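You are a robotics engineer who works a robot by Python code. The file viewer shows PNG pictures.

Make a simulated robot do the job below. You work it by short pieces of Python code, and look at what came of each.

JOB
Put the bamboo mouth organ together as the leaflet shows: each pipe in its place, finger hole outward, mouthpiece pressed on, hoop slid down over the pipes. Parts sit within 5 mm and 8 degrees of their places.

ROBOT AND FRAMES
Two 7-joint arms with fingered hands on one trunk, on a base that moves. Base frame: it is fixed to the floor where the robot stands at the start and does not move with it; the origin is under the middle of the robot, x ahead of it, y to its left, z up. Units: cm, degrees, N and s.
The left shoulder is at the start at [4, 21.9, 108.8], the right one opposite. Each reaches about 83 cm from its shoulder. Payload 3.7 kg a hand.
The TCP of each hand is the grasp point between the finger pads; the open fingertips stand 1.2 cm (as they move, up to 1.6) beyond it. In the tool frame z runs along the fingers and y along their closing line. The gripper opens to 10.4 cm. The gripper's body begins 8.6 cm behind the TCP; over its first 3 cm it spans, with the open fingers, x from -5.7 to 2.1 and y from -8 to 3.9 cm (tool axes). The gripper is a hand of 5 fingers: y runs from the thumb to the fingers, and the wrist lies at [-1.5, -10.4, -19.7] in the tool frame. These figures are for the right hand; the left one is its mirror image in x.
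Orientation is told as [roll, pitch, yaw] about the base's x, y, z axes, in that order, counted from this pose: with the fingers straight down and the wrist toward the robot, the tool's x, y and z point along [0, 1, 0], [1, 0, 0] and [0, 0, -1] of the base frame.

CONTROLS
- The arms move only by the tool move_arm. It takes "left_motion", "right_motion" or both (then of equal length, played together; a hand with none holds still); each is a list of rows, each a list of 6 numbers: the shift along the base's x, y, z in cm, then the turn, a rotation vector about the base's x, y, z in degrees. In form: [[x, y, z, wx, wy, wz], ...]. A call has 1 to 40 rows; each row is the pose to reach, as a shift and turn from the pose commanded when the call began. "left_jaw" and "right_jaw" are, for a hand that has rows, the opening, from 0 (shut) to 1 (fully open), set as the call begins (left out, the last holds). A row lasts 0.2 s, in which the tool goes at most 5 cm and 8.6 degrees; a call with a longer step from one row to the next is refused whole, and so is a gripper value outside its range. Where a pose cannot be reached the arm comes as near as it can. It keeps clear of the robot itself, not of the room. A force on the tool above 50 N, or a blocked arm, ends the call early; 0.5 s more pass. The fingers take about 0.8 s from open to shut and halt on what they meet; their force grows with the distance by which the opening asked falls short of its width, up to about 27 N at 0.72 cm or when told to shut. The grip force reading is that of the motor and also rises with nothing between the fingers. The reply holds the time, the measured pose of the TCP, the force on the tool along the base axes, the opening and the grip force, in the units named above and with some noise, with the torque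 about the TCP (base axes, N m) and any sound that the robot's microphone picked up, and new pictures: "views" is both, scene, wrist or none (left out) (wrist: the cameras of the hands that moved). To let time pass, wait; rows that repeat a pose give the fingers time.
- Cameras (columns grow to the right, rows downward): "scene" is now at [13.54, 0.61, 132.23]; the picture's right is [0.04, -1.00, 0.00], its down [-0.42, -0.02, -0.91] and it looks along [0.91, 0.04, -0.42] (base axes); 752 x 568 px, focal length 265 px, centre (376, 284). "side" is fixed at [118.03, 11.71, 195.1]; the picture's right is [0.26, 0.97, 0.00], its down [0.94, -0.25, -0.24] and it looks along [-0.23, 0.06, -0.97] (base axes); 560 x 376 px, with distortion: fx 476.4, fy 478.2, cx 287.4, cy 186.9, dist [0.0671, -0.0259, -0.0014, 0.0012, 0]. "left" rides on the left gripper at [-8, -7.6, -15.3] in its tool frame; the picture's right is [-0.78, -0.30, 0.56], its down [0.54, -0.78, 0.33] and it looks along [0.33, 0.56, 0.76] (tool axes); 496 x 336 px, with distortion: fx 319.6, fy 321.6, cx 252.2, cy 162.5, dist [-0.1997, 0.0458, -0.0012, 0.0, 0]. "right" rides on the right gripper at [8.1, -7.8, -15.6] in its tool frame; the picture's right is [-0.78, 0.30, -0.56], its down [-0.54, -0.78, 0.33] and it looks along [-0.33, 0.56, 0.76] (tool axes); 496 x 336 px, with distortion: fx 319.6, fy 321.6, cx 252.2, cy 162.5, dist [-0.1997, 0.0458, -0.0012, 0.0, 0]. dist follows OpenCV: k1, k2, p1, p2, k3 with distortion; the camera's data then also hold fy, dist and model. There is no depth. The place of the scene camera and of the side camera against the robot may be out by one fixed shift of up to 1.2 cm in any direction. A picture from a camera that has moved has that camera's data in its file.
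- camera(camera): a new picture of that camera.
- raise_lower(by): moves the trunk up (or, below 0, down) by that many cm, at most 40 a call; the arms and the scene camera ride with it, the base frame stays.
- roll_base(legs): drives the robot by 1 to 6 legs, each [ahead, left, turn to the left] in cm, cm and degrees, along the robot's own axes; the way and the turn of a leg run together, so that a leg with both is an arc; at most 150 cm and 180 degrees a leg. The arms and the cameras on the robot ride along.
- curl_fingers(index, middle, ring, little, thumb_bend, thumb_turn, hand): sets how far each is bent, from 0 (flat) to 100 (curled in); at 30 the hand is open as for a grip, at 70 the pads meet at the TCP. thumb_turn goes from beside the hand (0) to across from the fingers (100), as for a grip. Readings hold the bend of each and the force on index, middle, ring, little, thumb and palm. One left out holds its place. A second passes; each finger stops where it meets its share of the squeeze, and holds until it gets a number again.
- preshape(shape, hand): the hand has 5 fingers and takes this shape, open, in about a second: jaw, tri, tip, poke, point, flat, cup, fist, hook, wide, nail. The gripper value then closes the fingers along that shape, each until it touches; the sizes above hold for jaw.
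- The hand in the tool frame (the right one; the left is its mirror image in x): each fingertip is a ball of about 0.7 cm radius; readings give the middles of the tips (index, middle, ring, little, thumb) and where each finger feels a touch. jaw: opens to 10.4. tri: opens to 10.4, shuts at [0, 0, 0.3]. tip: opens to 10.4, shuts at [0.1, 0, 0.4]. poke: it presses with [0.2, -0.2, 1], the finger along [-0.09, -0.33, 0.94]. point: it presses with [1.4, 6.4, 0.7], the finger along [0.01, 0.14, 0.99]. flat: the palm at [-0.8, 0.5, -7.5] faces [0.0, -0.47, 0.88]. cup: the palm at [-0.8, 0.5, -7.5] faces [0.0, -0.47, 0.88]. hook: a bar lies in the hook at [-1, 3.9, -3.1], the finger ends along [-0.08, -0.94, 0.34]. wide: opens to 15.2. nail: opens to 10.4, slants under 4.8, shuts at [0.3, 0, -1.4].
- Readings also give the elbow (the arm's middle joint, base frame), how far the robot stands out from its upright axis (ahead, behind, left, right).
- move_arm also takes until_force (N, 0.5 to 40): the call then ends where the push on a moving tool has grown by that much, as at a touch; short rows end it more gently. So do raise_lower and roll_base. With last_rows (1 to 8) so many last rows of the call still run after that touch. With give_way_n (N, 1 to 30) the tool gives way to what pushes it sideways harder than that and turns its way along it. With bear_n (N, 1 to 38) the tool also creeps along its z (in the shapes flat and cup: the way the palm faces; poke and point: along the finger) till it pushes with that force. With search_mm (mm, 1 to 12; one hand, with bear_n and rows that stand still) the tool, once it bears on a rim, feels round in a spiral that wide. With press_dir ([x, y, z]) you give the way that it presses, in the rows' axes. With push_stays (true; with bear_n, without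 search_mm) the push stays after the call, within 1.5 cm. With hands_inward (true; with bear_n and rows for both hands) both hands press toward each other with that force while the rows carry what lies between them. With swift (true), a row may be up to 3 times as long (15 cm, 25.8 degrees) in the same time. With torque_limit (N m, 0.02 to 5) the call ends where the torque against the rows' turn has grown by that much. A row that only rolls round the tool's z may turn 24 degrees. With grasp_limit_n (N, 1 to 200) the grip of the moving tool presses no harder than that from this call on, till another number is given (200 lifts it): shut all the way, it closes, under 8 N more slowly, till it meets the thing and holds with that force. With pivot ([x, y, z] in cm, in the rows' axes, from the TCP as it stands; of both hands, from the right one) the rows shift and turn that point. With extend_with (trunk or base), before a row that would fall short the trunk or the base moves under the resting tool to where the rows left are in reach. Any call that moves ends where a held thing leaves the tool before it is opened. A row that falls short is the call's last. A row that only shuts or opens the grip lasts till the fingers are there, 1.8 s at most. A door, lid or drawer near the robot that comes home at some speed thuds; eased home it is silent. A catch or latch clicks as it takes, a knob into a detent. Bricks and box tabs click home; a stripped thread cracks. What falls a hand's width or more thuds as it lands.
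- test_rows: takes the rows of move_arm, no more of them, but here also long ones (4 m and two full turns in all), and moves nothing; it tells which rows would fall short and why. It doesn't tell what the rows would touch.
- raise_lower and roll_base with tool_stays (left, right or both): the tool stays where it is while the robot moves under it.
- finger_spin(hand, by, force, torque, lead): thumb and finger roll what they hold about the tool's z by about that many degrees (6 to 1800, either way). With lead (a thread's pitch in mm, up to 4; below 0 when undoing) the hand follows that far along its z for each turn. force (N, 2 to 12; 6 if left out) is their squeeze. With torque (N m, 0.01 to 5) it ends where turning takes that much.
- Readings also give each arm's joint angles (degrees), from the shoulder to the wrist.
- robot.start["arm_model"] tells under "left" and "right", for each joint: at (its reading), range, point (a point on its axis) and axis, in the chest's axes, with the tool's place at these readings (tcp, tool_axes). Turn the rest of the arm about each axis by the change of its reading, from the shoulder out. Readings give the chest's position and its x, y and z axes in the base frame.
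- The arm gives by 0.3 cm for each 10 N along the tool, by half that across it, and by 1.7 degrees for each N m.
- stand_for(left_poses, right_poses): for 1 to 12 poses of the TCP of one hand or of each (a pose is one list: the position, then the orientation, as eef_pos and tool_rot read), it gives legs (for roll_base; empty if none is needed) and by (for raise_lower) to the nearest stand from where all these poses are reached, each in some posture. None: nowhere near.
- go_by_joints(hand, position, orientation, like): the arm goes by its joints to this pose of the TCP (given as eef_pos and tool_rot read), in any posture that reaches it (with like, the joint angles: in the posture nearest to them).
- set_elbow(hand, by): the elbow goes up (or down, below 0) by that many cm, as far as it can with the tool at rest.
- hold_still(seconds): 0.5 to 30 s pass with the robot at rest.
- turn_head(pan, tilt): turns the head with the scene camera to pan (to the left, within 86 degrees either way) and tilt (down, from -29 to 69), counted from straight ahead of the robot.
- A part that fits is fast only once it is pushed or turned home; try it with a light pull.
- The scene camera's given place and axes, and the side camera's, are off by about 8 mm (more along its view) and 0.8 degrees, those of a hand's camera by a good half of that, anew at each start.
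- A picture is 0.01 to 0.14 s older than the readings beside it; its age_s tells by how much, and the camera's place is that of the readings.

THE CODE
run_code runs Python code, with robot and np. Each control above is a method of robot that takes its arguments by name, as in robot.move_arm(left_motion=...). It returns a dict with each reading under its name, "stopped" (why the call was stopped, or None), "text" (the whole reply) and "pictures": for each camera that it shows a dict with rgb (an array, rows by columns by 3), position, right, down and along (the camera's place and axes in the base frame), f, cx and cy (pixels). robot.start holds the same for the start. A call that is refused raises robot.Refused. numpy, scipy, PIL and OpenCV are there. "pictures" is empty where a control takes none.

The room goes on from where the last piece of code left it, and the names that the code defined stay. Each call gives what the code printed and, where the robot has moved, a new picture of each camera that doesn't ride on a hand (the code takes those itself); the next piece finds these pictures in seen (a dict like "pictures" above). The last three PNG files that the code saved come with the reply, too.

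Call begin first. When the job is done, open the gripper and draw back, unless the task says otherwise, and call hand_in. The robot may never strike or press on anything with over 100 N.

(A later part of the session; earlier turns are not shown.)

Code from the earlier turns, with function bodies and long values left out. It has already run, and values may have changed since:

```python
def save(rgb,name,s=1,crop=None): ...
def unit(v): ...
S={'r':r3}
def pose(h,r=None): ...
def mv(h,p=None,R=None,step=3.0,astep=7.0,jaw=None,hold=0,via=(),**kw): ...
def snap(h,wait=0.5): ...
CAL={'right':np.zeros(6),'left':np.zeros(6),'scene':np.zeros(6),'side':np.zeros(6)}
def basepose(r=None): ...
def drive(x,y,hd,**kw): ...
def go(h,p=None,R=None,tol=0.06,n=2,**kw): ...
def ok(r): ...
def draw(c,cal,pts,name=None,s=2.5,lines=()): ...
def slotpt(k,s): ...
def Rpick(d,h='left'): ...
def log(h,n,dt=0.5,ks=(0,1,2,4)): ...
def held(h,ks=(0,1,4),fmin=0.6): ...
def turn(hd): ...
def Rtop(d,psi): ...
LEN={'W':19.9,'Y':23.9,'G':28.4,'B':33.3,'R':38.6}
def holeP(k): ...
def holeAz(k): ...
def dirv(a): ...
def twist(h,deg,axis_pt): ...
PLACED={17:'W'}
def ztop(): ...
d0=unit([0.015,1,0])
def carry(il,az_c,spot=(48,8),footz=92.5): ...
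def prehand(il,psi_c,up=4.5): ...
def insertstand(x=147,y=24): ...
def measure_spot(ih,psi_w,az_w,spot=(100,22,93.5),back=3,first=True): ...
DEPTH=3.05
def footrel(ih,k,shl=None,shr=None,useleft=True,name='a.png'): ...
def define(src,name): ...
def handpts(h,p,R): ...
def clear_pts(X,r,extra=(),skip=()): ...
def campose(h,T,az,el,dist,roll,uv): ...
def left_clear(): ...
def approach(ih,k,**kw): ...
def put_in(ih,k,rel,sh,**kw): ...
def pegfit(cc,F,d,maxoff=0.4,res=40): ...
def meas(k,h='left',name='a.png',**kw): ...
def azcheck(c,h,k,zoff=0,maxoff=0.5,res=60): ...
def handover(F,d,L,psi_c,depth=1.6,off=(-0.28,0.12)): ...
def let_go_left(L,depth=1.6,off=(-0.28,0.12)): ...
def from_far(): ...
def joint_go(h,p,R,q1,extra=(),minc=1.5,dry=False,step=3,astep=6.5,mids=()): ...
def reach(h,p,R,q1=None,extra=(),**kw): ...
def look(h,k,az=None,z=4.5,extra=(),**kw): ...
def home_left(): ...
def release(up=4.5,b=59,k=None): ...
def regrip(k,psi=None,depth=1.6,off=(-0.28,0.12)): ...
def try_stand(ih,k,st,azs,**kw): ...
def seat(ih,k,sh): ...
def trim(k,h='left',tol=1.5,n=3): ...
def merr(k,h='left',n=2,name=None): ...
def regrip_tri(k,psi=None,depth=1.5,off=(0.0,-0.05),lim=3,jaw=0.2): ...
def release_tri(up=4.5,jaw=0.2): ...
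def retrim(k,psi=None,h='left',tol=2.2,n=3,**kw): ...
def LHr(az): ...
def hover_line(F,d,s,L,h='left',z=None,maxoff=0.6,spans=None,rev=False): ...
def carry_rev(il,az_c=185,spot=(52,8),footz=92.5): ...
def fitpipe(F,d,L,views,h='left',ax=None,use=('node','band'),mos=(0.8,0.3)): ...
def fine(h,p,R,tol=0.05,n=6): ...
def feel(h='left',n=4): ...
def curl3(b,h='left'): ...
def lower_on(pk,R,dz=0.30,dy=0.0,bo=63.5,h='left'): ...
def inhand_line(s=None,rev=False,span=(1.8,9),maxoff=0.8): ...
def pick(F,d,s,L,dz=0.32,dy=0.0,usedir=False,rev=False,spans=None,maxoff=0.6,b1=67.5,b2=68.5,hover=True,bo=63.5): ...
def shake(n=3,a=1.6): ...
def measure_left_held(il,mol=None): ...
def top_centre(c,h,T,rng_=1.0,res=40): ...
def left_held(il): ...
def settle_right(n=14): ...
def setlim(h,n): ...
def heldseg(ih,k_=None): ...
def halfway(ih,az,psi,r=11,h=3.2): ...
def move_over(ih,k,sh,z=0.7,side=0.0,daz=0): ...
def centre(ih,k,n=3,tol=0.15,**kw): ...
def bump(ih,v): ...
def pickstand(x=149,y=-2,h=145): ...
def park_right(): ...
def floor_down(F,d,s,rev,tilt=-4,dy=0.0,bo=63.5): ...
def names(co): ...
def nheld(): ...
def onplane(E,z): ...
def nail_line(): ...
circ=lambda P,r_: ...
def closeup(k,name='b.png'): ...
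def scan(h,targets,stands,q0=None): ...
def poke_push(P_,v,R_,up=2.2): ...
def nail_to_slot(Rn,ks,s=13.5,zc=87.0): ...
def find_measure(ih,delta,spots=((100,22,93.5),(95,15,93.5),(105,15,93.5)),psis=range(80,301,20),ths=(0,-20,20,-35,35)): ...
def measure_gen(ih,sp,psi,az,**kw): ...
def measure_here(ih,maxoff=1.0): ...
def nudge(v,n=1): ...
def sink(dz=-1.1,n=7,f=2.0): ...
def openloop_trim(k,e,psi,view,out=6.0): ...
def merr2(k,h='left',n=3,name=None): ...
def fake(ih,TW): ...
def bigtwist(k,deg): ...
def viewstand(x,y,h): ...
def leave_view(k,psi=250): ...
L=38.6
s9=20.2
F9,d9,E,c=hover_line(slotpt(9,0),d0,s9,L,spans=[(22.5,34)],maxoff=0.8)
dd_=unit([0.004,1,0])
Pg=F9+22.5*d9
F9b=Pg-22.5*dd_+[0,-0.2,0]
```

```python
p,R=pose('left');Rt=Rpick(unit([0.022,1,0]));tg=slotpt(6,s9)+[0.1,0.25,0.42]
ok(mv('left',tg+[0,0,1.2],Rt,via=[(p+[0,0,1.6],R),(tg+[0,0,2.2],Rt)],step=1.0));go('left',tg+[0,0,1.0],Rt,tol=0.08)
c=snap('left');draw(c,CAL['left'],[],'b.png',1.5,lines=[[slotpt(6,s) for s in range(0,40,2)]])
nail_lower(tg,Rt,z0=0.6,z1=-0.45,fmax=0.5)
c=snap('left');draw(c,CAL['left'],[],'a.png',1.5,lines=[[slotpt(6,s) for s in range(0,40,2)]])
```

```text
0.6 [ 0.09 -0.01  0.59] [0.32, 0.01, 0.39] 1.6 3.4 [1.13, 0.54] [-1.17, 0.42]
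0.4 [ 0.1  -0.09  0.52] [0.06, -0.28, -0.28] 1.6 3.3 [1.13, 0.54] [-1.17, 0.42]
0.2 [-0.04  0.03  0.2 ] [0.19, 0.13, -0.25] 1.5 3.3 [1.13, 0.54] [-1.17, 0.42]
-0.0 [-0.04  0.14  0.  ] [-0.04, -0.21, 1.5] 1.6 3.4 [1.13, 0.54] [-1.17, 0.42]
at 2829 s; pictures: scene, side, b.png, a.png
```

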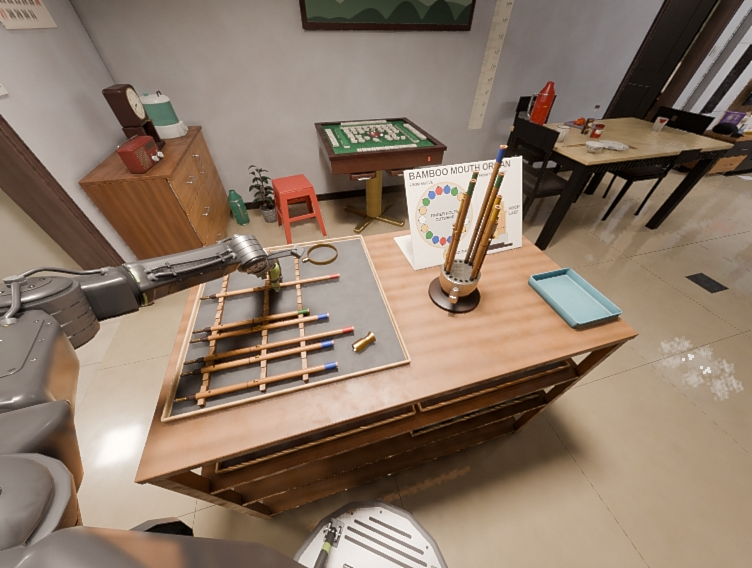

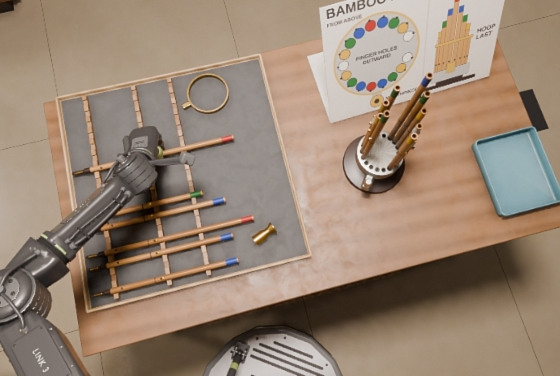

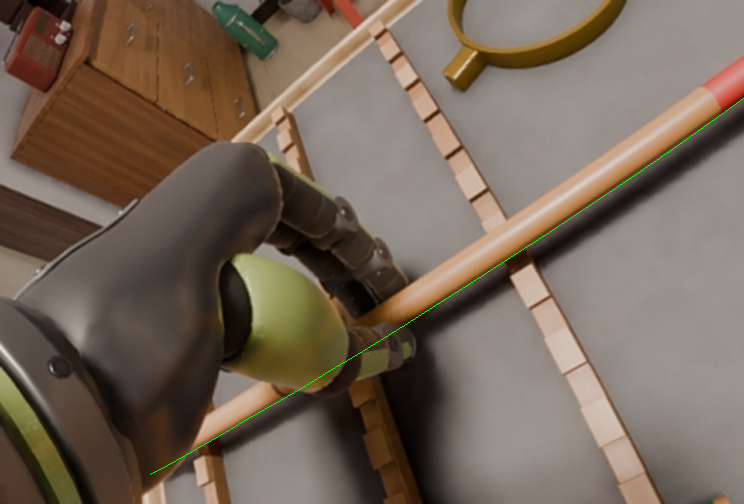

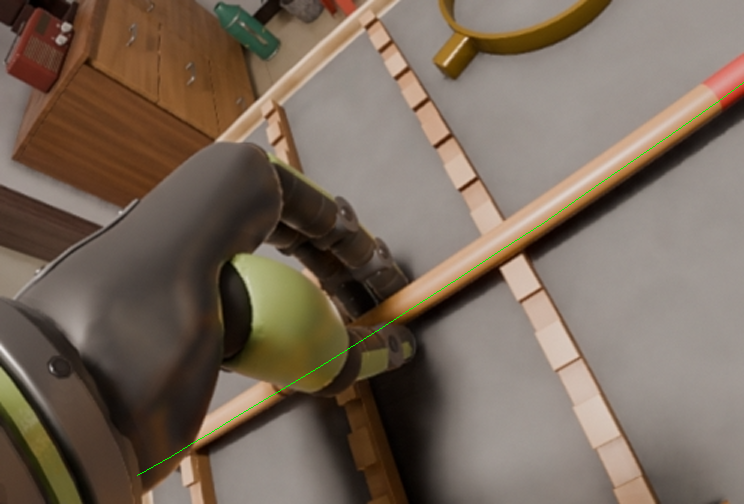

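```python
p,R=pose('left');mv('left',p+[0,0,0.06],R,hold=1);curl3(63);ok(mv('left',p+[0,0,3.5],R,step=0.7))
F6,d6,E,c=hover_line(slotpt(6,0),d0,s9,38.6,spans=[(22.5,34)],maxoff=0.8);print(F6-slotpt(6,0),d6)
def seatclear(k,Lp,psis):
    for psi in psis:
        R_=Rtop([0,0,1],psi);p_=holeP(k)+[0,0,Lp-DEPTH-1.6]-R_@[-0.28,0.12,0.42]
        print(psi,round(float(clear_pts(*handpts('right',p_,R_))['pipes']),1),end='; ')
    print()
seatclear(15,28.4,range(130,271,15))
L=28.4
il=pick(slotpt(10,0)+[0.2,0,0],d0,13.6,L,spans=[(17,26)])
shake(2)
```

```text
hover: lateral [0.08 0.06] w [0.63 0.63] axial 0.18 {'band': 0.18} dir [0.02 1.   0.  ]
[-0.12  0.18  0.  ] [0.02 1.   0.  ]
130 1.4; 145 1.4; 160 1.4; 175 1.3; 190 0.9; 205 0.8; 220 1.0; 235 0.7; 250 0.8; 265 1.2; 
hover: lateral [0.14 0.1 ] w [0.64 0.64] axial 0.06 {'band': 0.1} dir [0.02 1.   0.  ]
STOPPED stopped in row 9 (left hand): the force on the tool changed by as much as was asked; the commanded pose now lies on the row's line, as far along as the tool got
Traceback (most recent call last):
  File "code308", line 10, in <module>
    il=pick(slotpt(10,0)+[0.2,0,0],d0,13.6,L,spans=[(17,26)])
  File "code175", line 23, in lower_on
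    if r['stopped']: raise RuntimeError('touch on the way down')
                     ^^^^^^^^^^^^^^^^^^^^^^^^^^^^^^^^^^^^^^^^^^^
RuntimeError: touch on the way down
at 2842 s; pictures: scene, side
```

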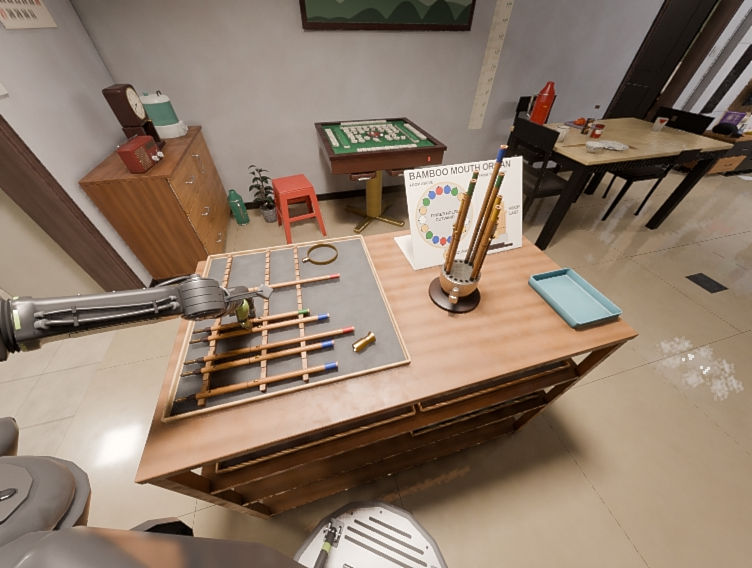

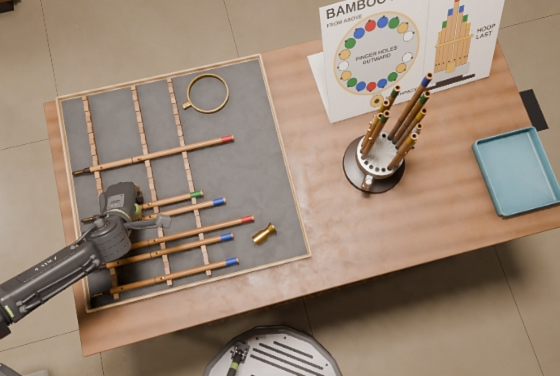

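```python
log('left',1,ks=(0,1,4));print(pose('left')[0],S['pick'][0]+13.6*d0,S['r']['left_mean force'],S['r'].get('left_touch'))
c=snap('left');draw(c,CAL['left'],[],'a.png',1.8,lines=[[slotpt(k_,s) for s in range(0,40,2)] for k_ in (10,11)])
```

```text
2842.6 ff [0.0, 0.0, 0.1, 0.0, 2.9, 0.0] b [61, 63, 100, 100, 63, 100] tips [[1.73, 0.44], [1.59, 0.41], [-1.74, 0.32]] touch [None, None, [-0.02, -2.6, 0.2]] g 1.3 o 1.95
[ 88.02 -15.93  84.57] [ 88.04 -15.92  84.2 ] [-3.57, -0.49, 0.92] [None, None, None, None, [-0.02, -2.6, 0.2]]
at 2843 s; pictures: scene, side, a.png
```

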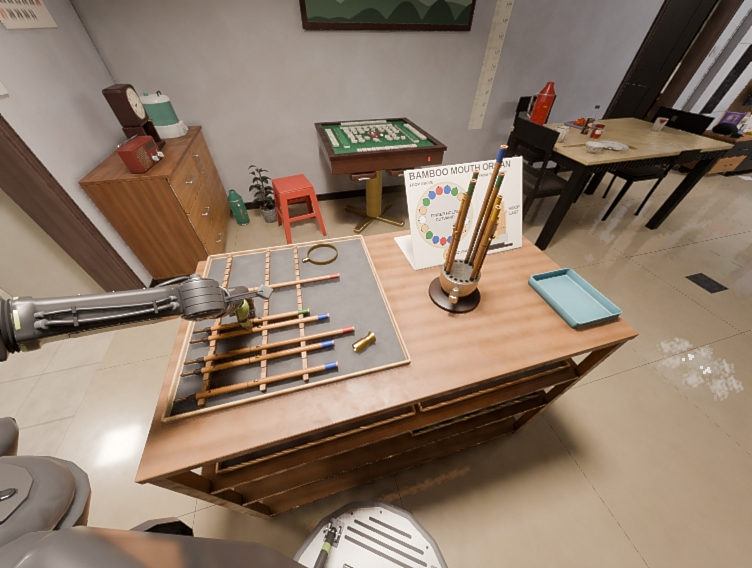

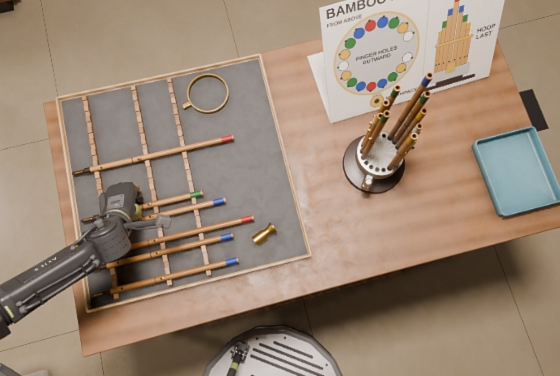

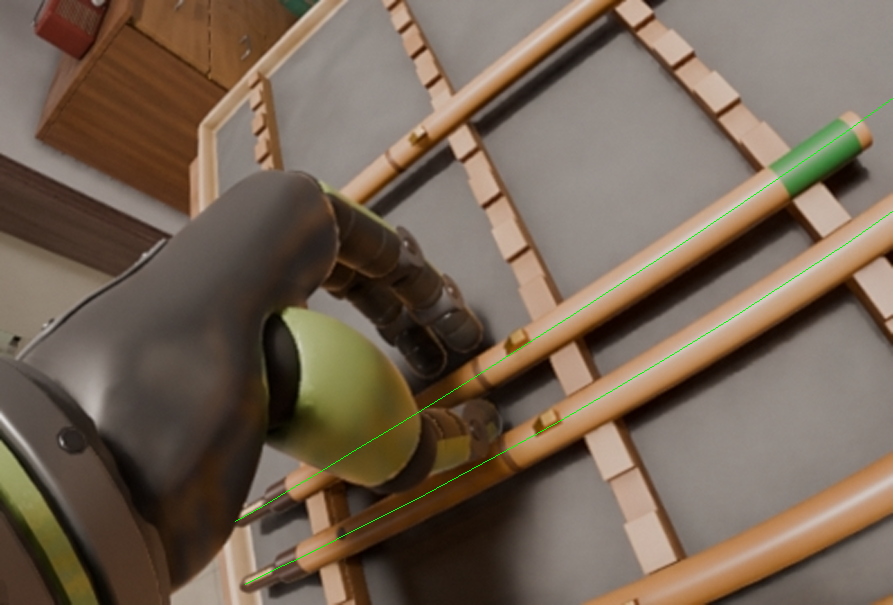

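```python
define('''def grip_here(s,L,rev=False,b1=67.5,b2=68.5,bo=64.5):
    h='left';sg=-1 if rev else 1;R=pose(h)[1]
    for i in range(3):
        curl3(b1);dzs,ff,T=feel()
        if np.isnan(dzs).any() and np.isnan(dzs).sum()>1: raise RuntimeError('no grip')
        e=0.5*np.nanmean(dzs[:2])+0.5*dzs[2]
        if abs(e)<0.085: break
        print('height off by %.2f'%(1.8*e));curl3(bo);pt=pose(h)[0]+R[:,2]*np.clip(1.5*e,-0.3,0.3);mv(h,pt,R,hold=1);print(fine(h,pt,R))
    curl3(b2);feel(n=2)
    if not held(h): raise RuntimeError('no grip')
    p,R=pose(h);ok(mv(h,p+[0,0,0.6],R,step=0.25));feel(n=3)
    if not held(h): raise RuntimeError('lost grip')
    at,n,E=inhand_line(span=(1.8,8));save(snap('left')['rgb'],'a.png',1.3)
    return dict(L=L,F=np.array([sg*s,0.02,0.32]),d=np.array([-sg*1.,0,0]),s=s,rev=rev,line=(at,(E['off'][1]-E['off'][0])/(E['sb']-E['sa'])))
''','grip_here')
il=grip_here(13.6,L);shake(2)
```

```text
t 2846.4 z 84.55 Fz 0.11 ff [0.4 1.3 1.8] tipz [0.38 0.44 0.36] touchz [0.42 0.39 0.43] dz [ 0.04 -0.05  0.07] y [ 0.51  0.48 -0.68] b [66.0, 67.0, 68.0]
  t 2848.3 z 84.53 Fz 0.61 ff [0.6 1.6 2.5] tipz [0.39 0.4  0.3 ] touchz [0.41 0.48 0.39] dz [0.02 0.08 0.09] y [ 0.58  0.51 -0.7 ] b [66.0, 67.0, 67.0]
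Traceback (most recent call last):
  File "code310", line 16, in <module>
    il=grip_here(13.6,L);shake(2)
RuntimeError: no grip
at 2848 s; pictures: scene, side
```

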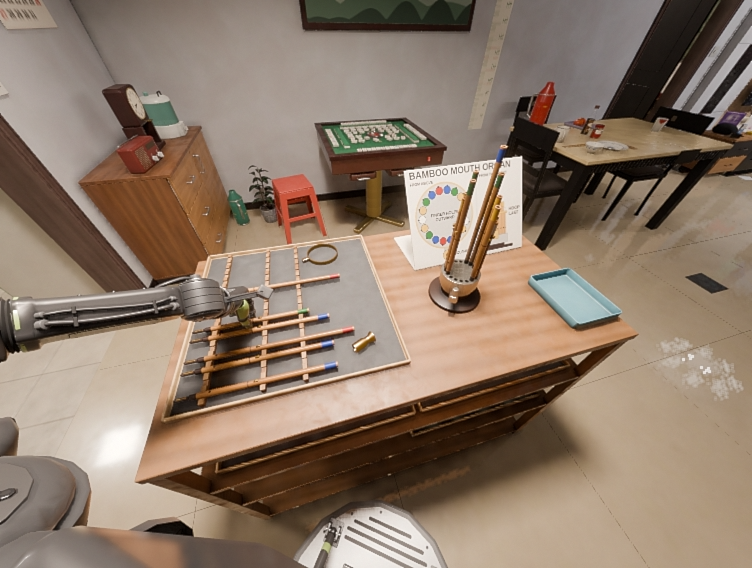

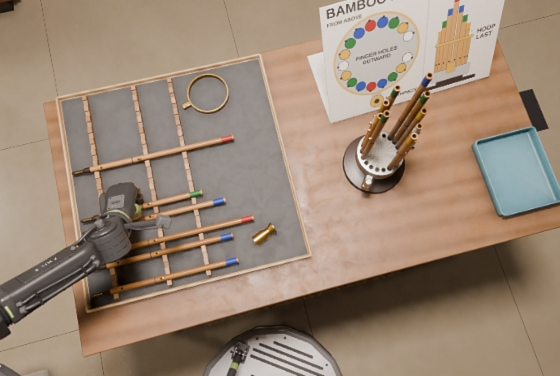

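```python
def lift_check(s,L):
    h='left';p,R=pose(h);ok(mv(h,p+[0,0,0.6],R,step=0.25));feel(n=3)
    if not held(h): raise RuntimeError('lost grip')
    at,n,E=inhand_line(span=(1.8,8));save(snap('left')['rgb'],'a.png',1.3)
    return dict(L=L,F=np.array([s,0.02,0.32]),d=np.array([-1.,0,0]),s=s,rev=False,line=(at,(E['off'][1]-E['off'][0])/(E['sb']-E['sa'])))
curl3(69);feel(n=3)
if held('left',fmin=0.9): il=lift_check(13.6,L);shake(2)
```

```text
t 2850.9 z 84.53 Fz 0.29 ff [1.5 1.6 3.1] tipz [0.48 0.39 0.36] touchz [0.44 0.39 0.4 ] dz [-0.04 -0.    0.04] y [ 0.52  0.51 -0.81] b [66.0, 67.0, 67.0]
  t 2853.2 z 85.13 Fz -0.39 ff [1.4 1.7 3.2] tipz [0.48 0.39 0.36] touchz [0.44 0.4  0.36] dz [-0.04  0.01  0.  ] y [ 0.53  0.5  -0.79] b [66.0, 67.0, 67.0]
offset at grip 0.11 along [ 0.    0.89 -0.46] slope -0.5 deg w [0.64 0.63]
None
  t 2857.0 z 85.07 Fz 0.00 ff [1.4 1.8 3.1] tipz [0.48 0.39 0.36] touchz [0.35 0.43 0.4 ] dz [-0.12  0.04  0.04] y [ 0.46  0.51 -0.82] b [66.0, 67.0, 67.0]
offset at grip 0.11 along [-0.    0.89 -0.46] slope -0.6 deg w [0.65 0.63]
at 2858 s; pictures: scene, side, a.png
```

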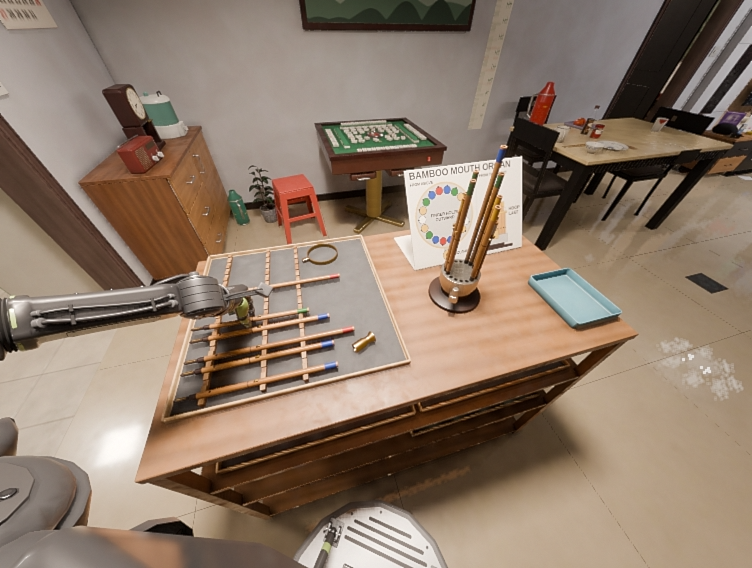

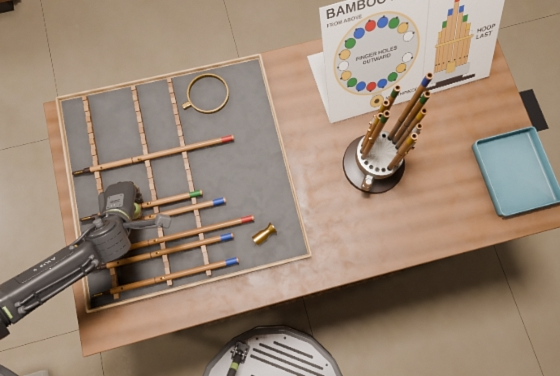

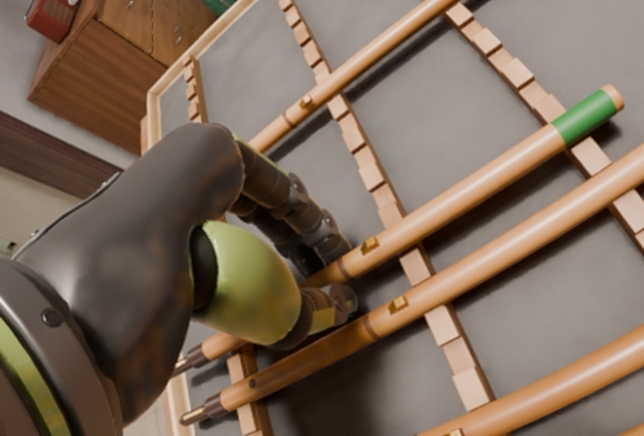

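```python
carry(il,130);psi_c=-42
F,d=prehand(il,psi_c)
```

```text
t 2869.9 z 105.93 Fz -0.42 ff [1.4 1.6 3. ] tipz [0.5  0.39 0.36] touchz [0.41 0.4  0.46] dz [-0.09  0.01  0.1 ] y [ 0.51  0.48 -0.77] b [67.0, 67.0, 67.0]
[120.45, -25.67, 92.55] [8.3, 29.8, -33.9, 132.0, -26.0, -45.7, 139.8]
top seen [-0.03  0.09  0.  ] score 0.99 ax {'band': 0.09} in left tool [-14.86  -0.09   0.47]
at 2878 s; pictures: scene, side, a.png
```

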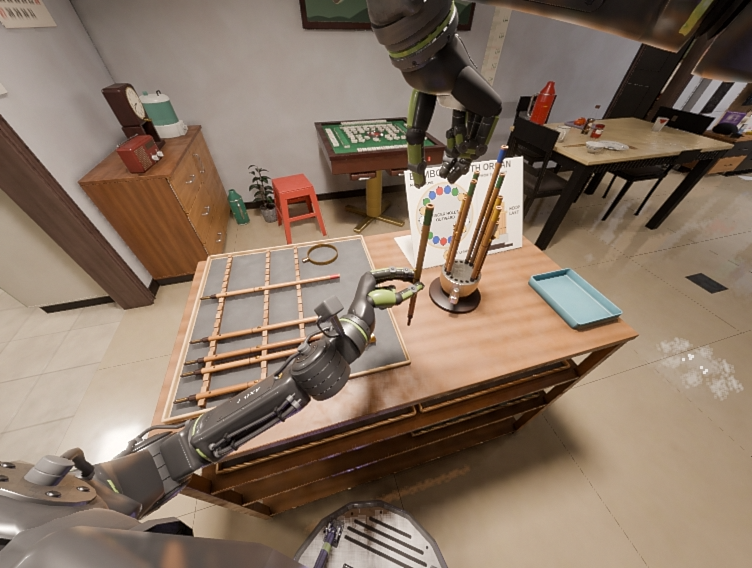

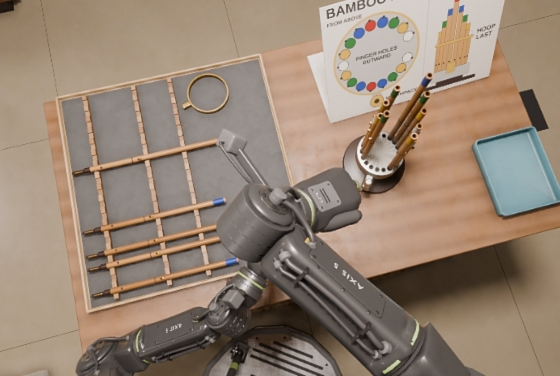

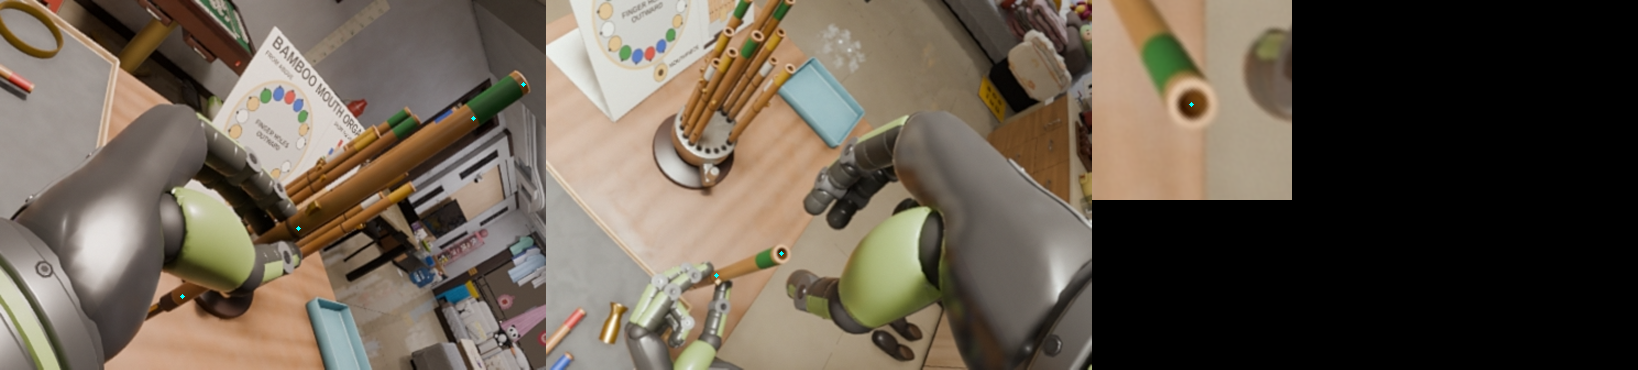

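```python
ih=handover(F,d,L,psi_c);print(S['r']['left_elbow'])
insertstand(147,24);print(S['r']['left_elbow'])
ih=measure_spot(ih,140,300)
```

```text
2887.4 ff [0.5, 4.1, 0.0, 0.0, 4.2, 0.0] b [67, 67, 100, 100, 69, 100] tips [[0.98, 0.4], [1.11, 0.4], [-0.89, 0.39]] touch [[0.16, 0.62, 0.42], [-0.81, 0.73, 0.42], [-0.12, -0.27, 0.26]] g 4.7 o 0.49
2890.4 ff [1.8, 2.4, 0.0, 0.0, 3.3, 0.0] b [70, 70, 100, 100, 67, 100] tips [[0.58, 0.42], [0.77, 0.29], [-1.38, 0.32]] touch [[0.11, 0.31, 0.4], [-0.82, 0.33, 0.31], [-0.3, -0.68, 0.25]] g 3.6 o 0.55
2894.7 ff [1.7, 2.6, 0.1, 0.1, 3.3, 0.0] b [70, 70, 100, 100, 67, 100] tips [[0.58, 0.42], [0.88, 0.24], [-1.26, 0.35]] touch [[0.09, 0.29, 0.35], [-0.71, 0.4, 0.36], [-0.25, -0.71, 0.26]] g 4.0 o 0.55
[122.64, -34.05, 96.39]
[ 146.89   24.96 -179.2 ]
2899.8 ff [1.6, 2.5, 0.0, 0.0, 3.3, 0.0] b [70, 70, 100, 100, 67, 100] tips [[0.58, 0.42], [0.84, 0.33], [-1.26, 0.35]] touch [[0.09, 0.27, 0.4], [-0.8, 0.43, 0.35], [-0.27, -0.66, 0.36]] g 3.7 o 0.54
[144.61, -18.11, 96.42]
path clearance 5.9 margin 6
F [-1.49 -0.24 27.19] d [  4.3   0.8 -99.9] tl [ 0.04  0.03 -0.  ] res [ 0.6 -0.6 -0.2 -0.   0.   0.   0.1 -0.2  1.6  2.3] LM [(14.3, 0.0), (4.3, 0.0), (14.3, 0.0), (4.3, 0.04)]
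F [-1.67 -0.04 27.28] d [  4.7   0.5 -99.9] tl [-0.14 -0.47 -0.02] res [ 0.9 -0.6 -0.3 -0.  -0.1  0.2  0.1 -0.5  1.   2.8] LM [(14.3, 0.0), (4.3, -0.03), (14.3, 0.0), (4.3, 0.1)]
hole az 313.0 th -2 s 6.94 c 0.67 delta 173.1
at 2908 s; pictures: scene, side, a.png
```

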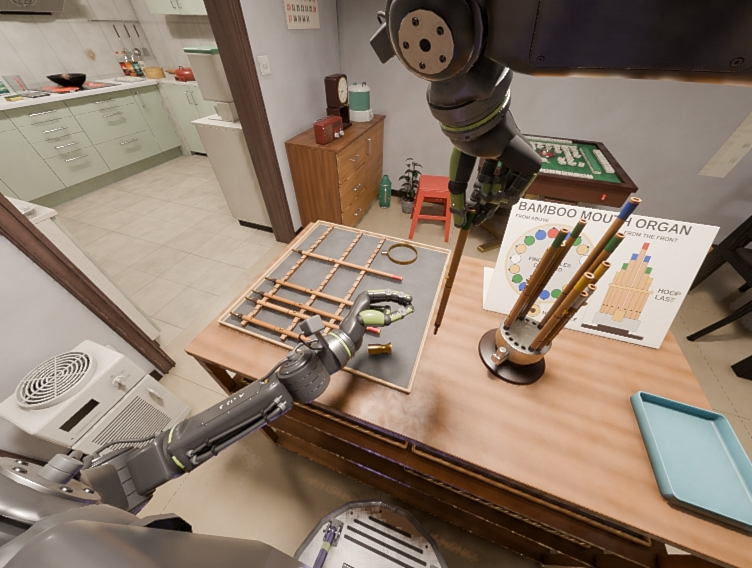

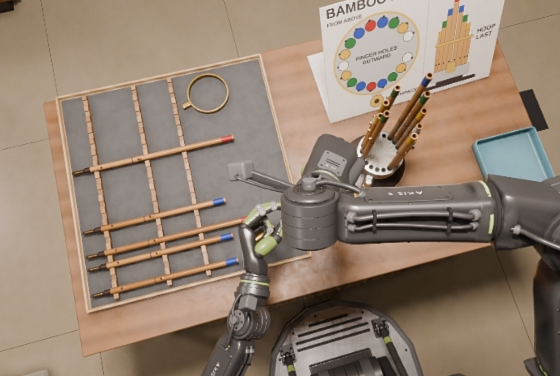

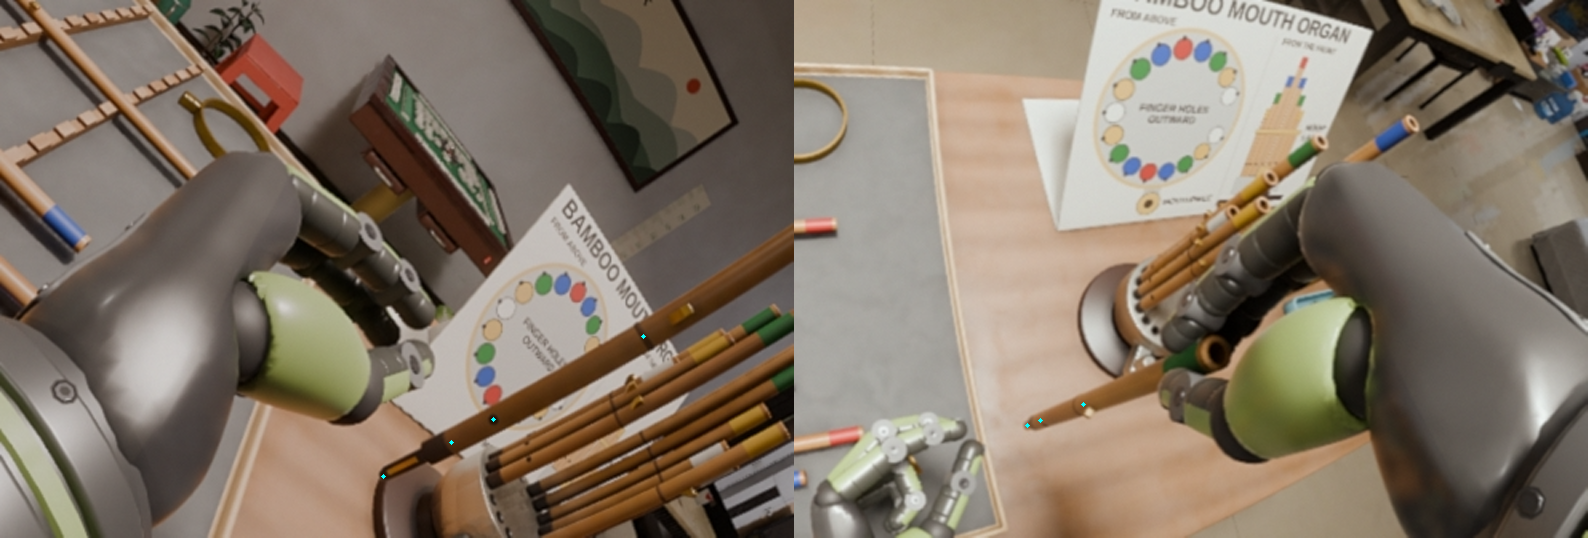

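```python
k=15;left_clear();approach(ih,k)
x=look('left',k,255,z=2.5,extra=heldseg(ih,k),els=(24,32),dists=(30,34),rolls=range(140,201,20),uvs=((160,170),(100,160)))
ih,rel,sh=footrel(ih,k)
```

```text
seat clearance {'pipes': 1.1, 'chest': 19.7, 'leaflet': 29.2, 'table': 30.0}
path 5.7 14.767652383687093 every row is in reach
2914.9 ff [1.7, 2.7, 0.1, 0.0, 3.4, 0.0] b [70, 70, 100, 100, 67, 100] tips [[0.58, 0.42], [0.84, 0.33], [-1.26, 0.35]] touch [[0.08, 0.3, 0.36], [-0.8, 0.3, 0.33], [-0.23, -0.67, 0.37]] g 3.9 o 0.54
path clearance 5.5 margin 9
look left 15 255 24 30 (160, 170) 160 [51.7, 22.3, -48.1, 86.4, 95.7, -77.8, 142.9]
rel [ 2.75 -0.06  2.35] moved [-0.04  0.28] shl [-0.   -0.84] 4 shr [-0.15  0.12] 6 peg 0.13 sc 11.9 lean [ 0.11 -0.71]
at 2921 s; pictures: scene, side, a.png
```

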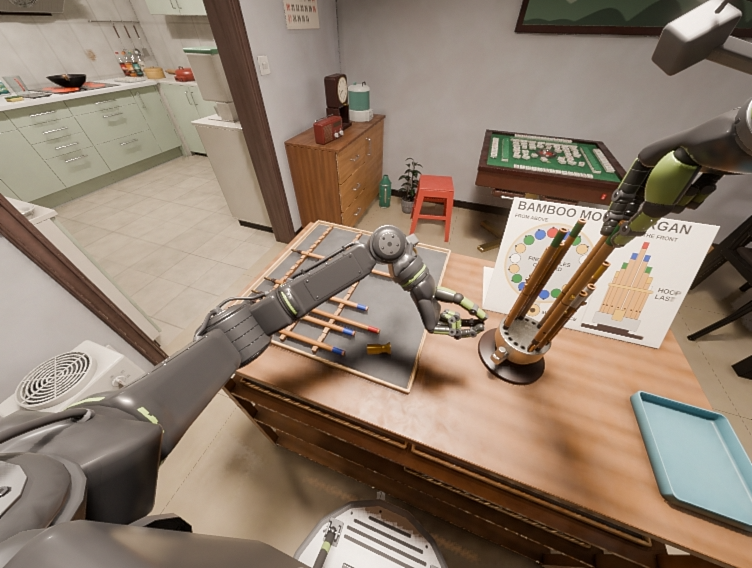

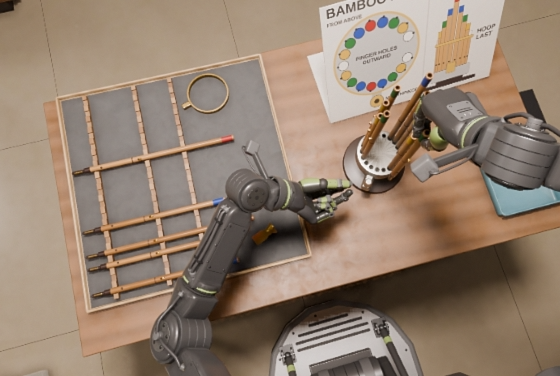

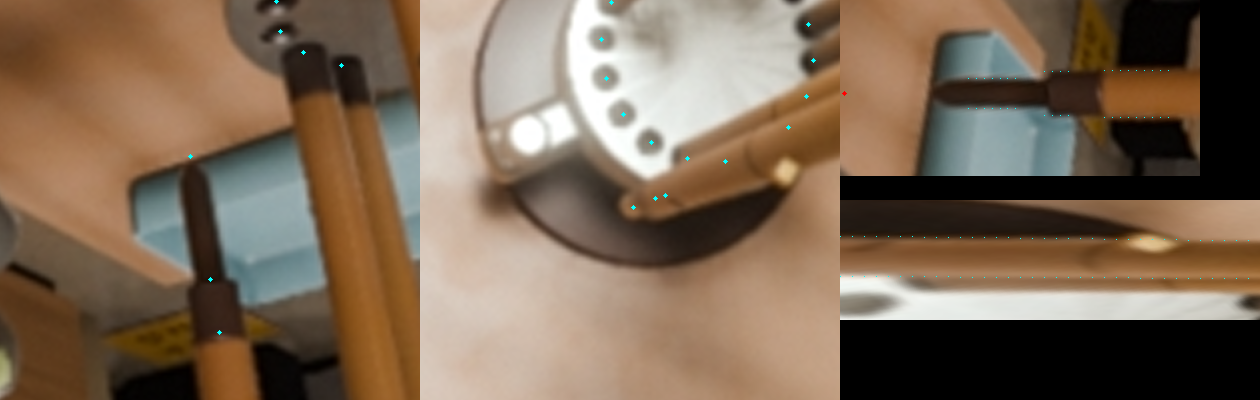

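```python
move_over(ih,k,sh,z=0.6,side=-0.6)
ih,rel,sh=centre(ih,k,tol=0.12,n=1)
closeup(k)
```

```text
rel [-0.13 -0.22  0.52] moved [ 0.07 -0.02] shl [ 0.   -0.79] 4 shr [-0.03  0.02] 6 peg -0.07 sc 12.6 lean [0.05 0.03]
rel [-0.06 -0.08  0.68] moved [-0.13 -0.  ] shl [ 0.   -0.79] 4 shr [-0.02  0.12] 6 peg 0.11 sc 12.4 lean [0.32 0.03]
at 2927 s; pictures: scene, side, a.png, b.png
```

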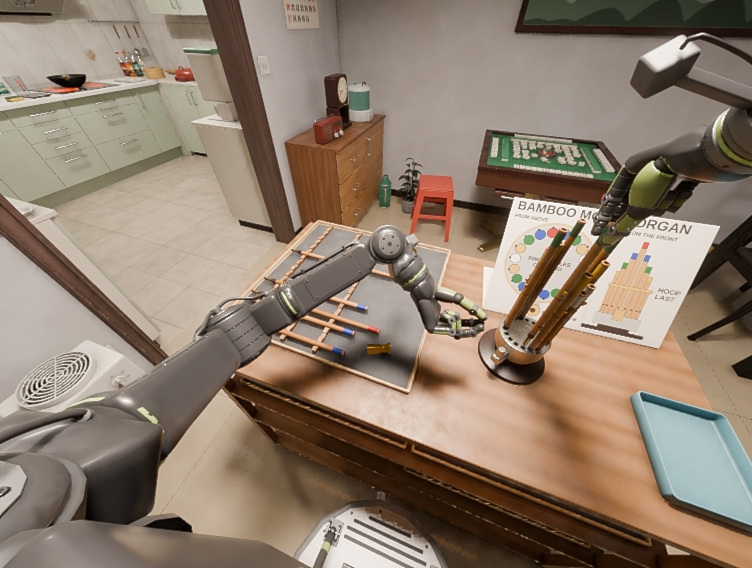

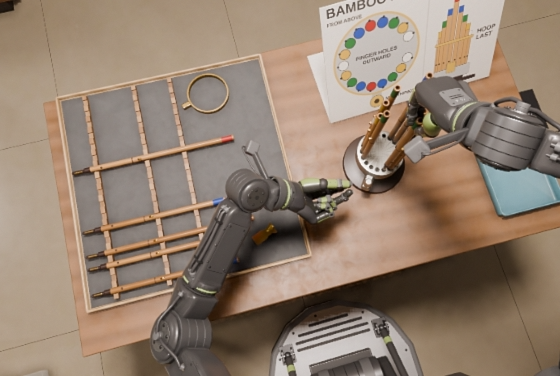

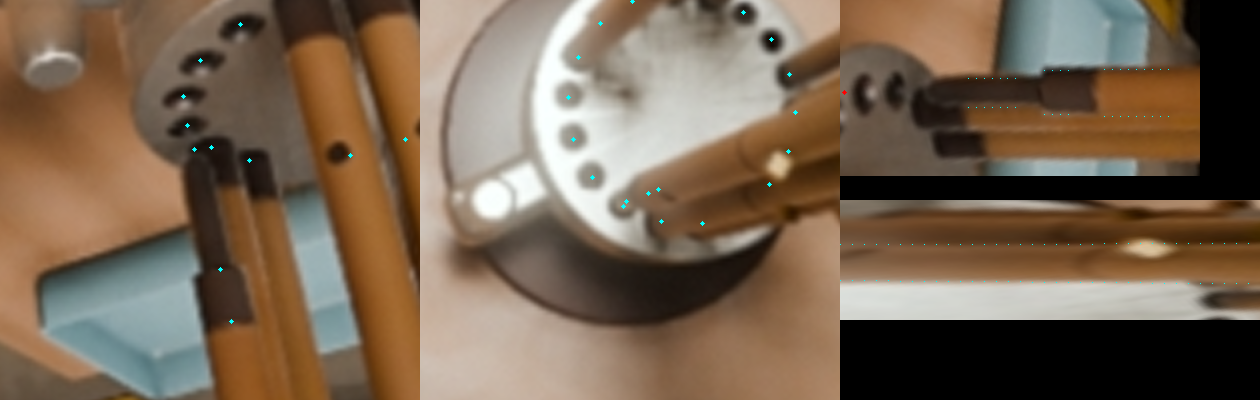

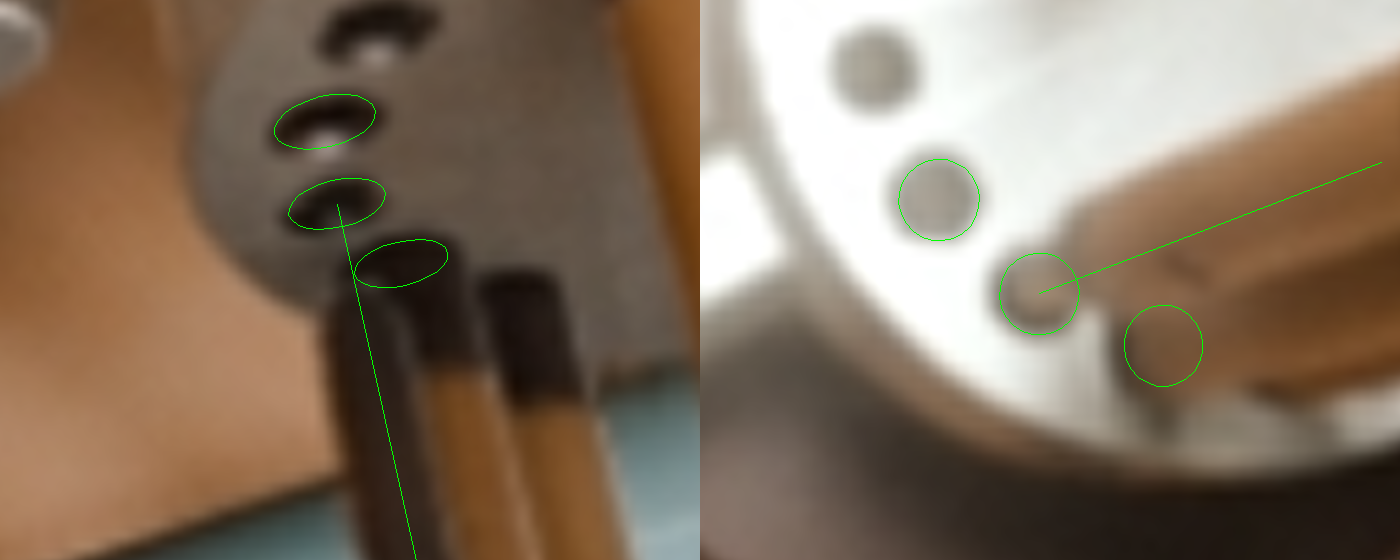

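```python
nudge([0.02,0.08,-0.45])
r=sink(-1.3,9)
if not r['stopped']:
    r=seat(ih,k,sh)
    if not r['stopped']: r=sink(-0.4,5,1.8)
    log('right',1,ks=(0,1,4))
closeup(k)
```

```text
None [-0.22  0.    0.23]
None [-0.26  0.03 -1.14] [1.6, 2.7, 0.0, 0.0, 3.2, 0.0]
foot [-0.12 -0.05 -2.46] F [-0.4, 0.4, -0.4] ff [1.5, 2.7, 0.0, 0.0, 3.4, 0.0]
foot [-0.09  0.18 -3.06] F [-0.4, 0.6, -0.6] ff [1.6, 2.7, 0.0, 0.0, 3.3, 0.1]
stopped in row 6 (right hand): the force on the tool changed by as much as was asked; the commanded pose now lies on the row's line, as far along as the tool got [-0.19  0.05 -3.37] [1.8, 2.9, 0.1, 0.0, 3.6, 0.1]
2935.2 ff [1.8, 2.9, 0.1, 0.0, 3.6, 0.1] b [70, 70, 100, 100, 66, 100] tips [[0.58, 0.42], [0.84, 0.33], [-1.26, 0.35]] touch [[0.15, 0.33, 0.39], [-0.79, 0.32, 0.37], [-0.28, -0.69, 0.36]] g 4.0 o 0.52
at 2936 s; pictures: scene, side, b.png
```

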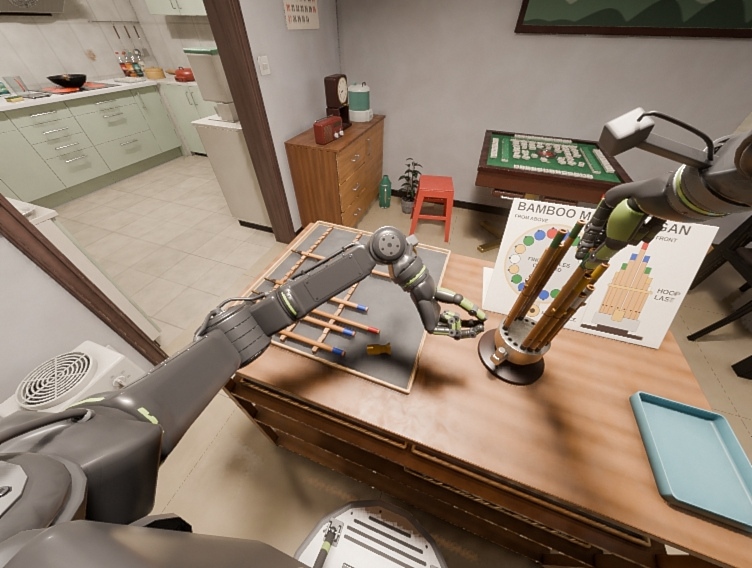

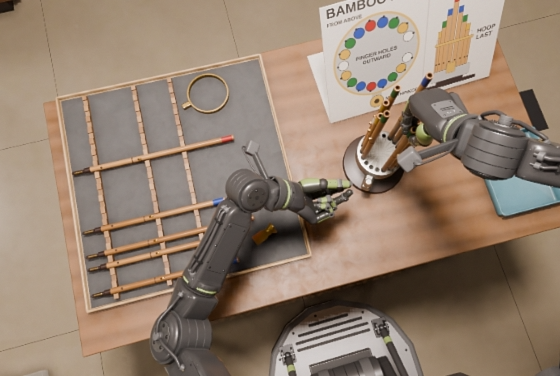

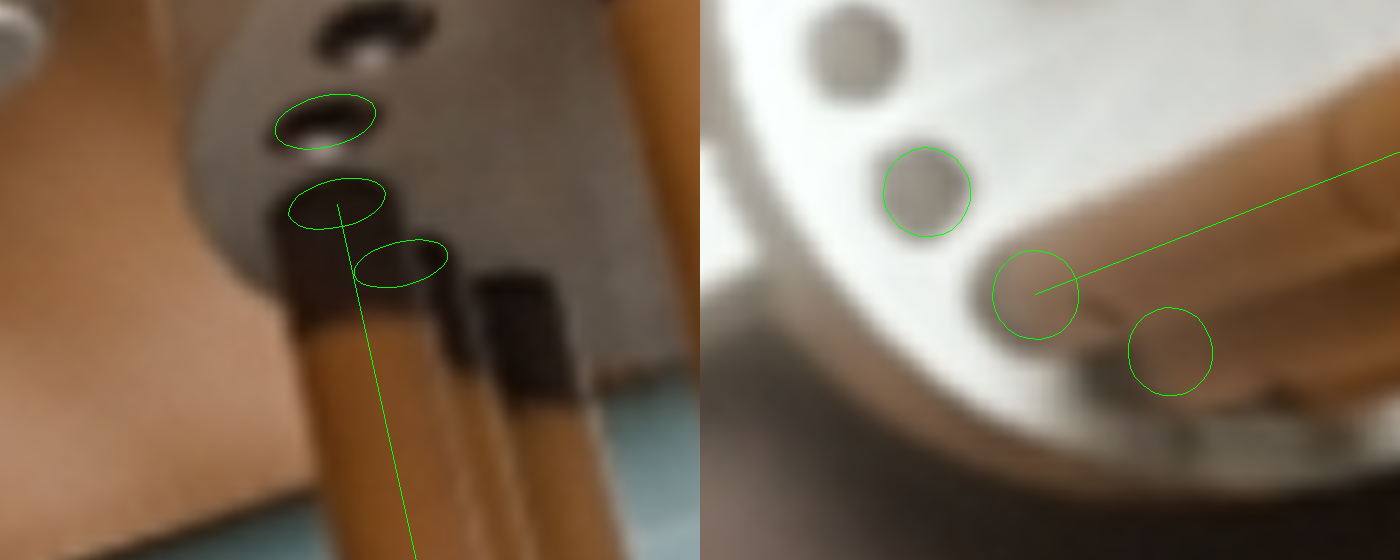

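```python
PLACED[15]='G';nudge([0,0,0.06])
x=look('left',k,300,z=3.5,els=(24,32),dists=(30,34),rolls=range(180,241,20),uvs=((160,170),))
x=look('left',k,345,z=4.5,els=(24,32),dists=(26,30),rolls=range(240,281,20),uvs=((160,170),(260,150)))
merr2(k,'left',name='b.png')
```

```text
None [-0.18  0.05 -3.36]
path clearance 4.3 margin 26
look left 15 300 24 30 (160, 170) 240 [23.6, 29.0, -55.9, 118.5, 12.7, -41.8, 140.4]
path clearance 3.1 margin 21
look left 15 345 24 26 (160, 170) 280 [15.8, 0.4, -67.6, 105.9, -50.8, -75.3, 139.9]
  err 15 edge [-11.8 -11.8 -11.1] collar [3.5 2.6 3.2]
at 2943 s; pictures: scene, side, b.png
```

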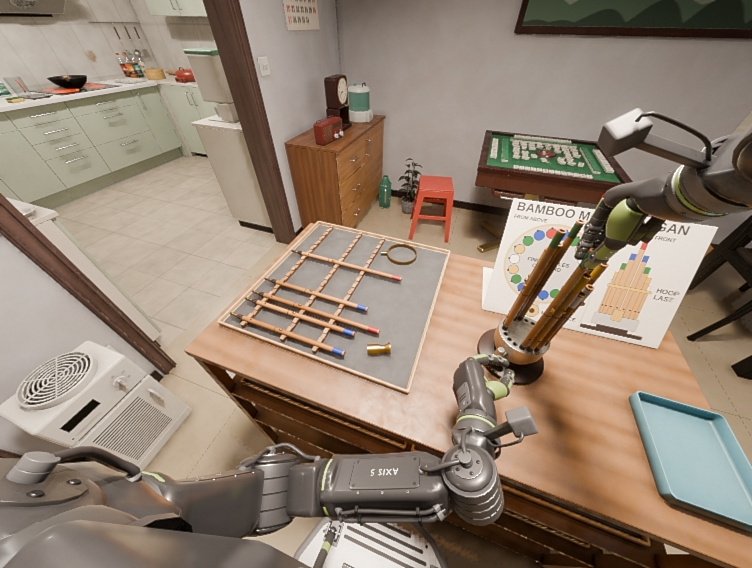

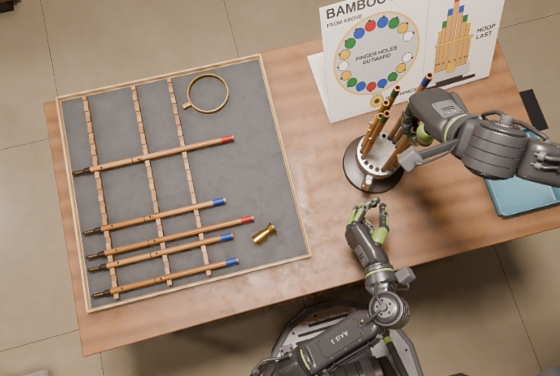

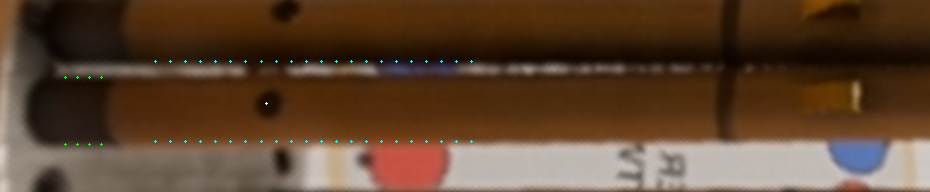

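```python
twist('right',-4,holeP(k));merr(k,'left')
release_tri(4.5,0.2);e=merr(k,'left',name='b.png')
if abs(e)>2.0: e=retrim(k,170,'left',tol=2.0)
```

```text
err 15 [-1.3 -1.5]
  err 15 [-2.9 -3.4]
  err 15 [-2.5 -1.8]
2958.8 ff [1.5, 1.7, 0.1, 0.1, 2.8, 0.0] b [70, 67, 98, 99, 68, 100] tips [[0.71, 0.46], [1.11, 0.38], [-1.11, 0.28]] touch [[0.38, 0.42, 0.47], [-0.6, 0.58, 0.37], [0.01, -0.45, 0.28]] g 3.4 o 0.54
  err 15 [-3.9 -4.9]
  err 15 [-0.2  0.2]
  err 15 [-1.6 -1.6]
at 2966 s; pictures: scene, side, b.png, a.png
```

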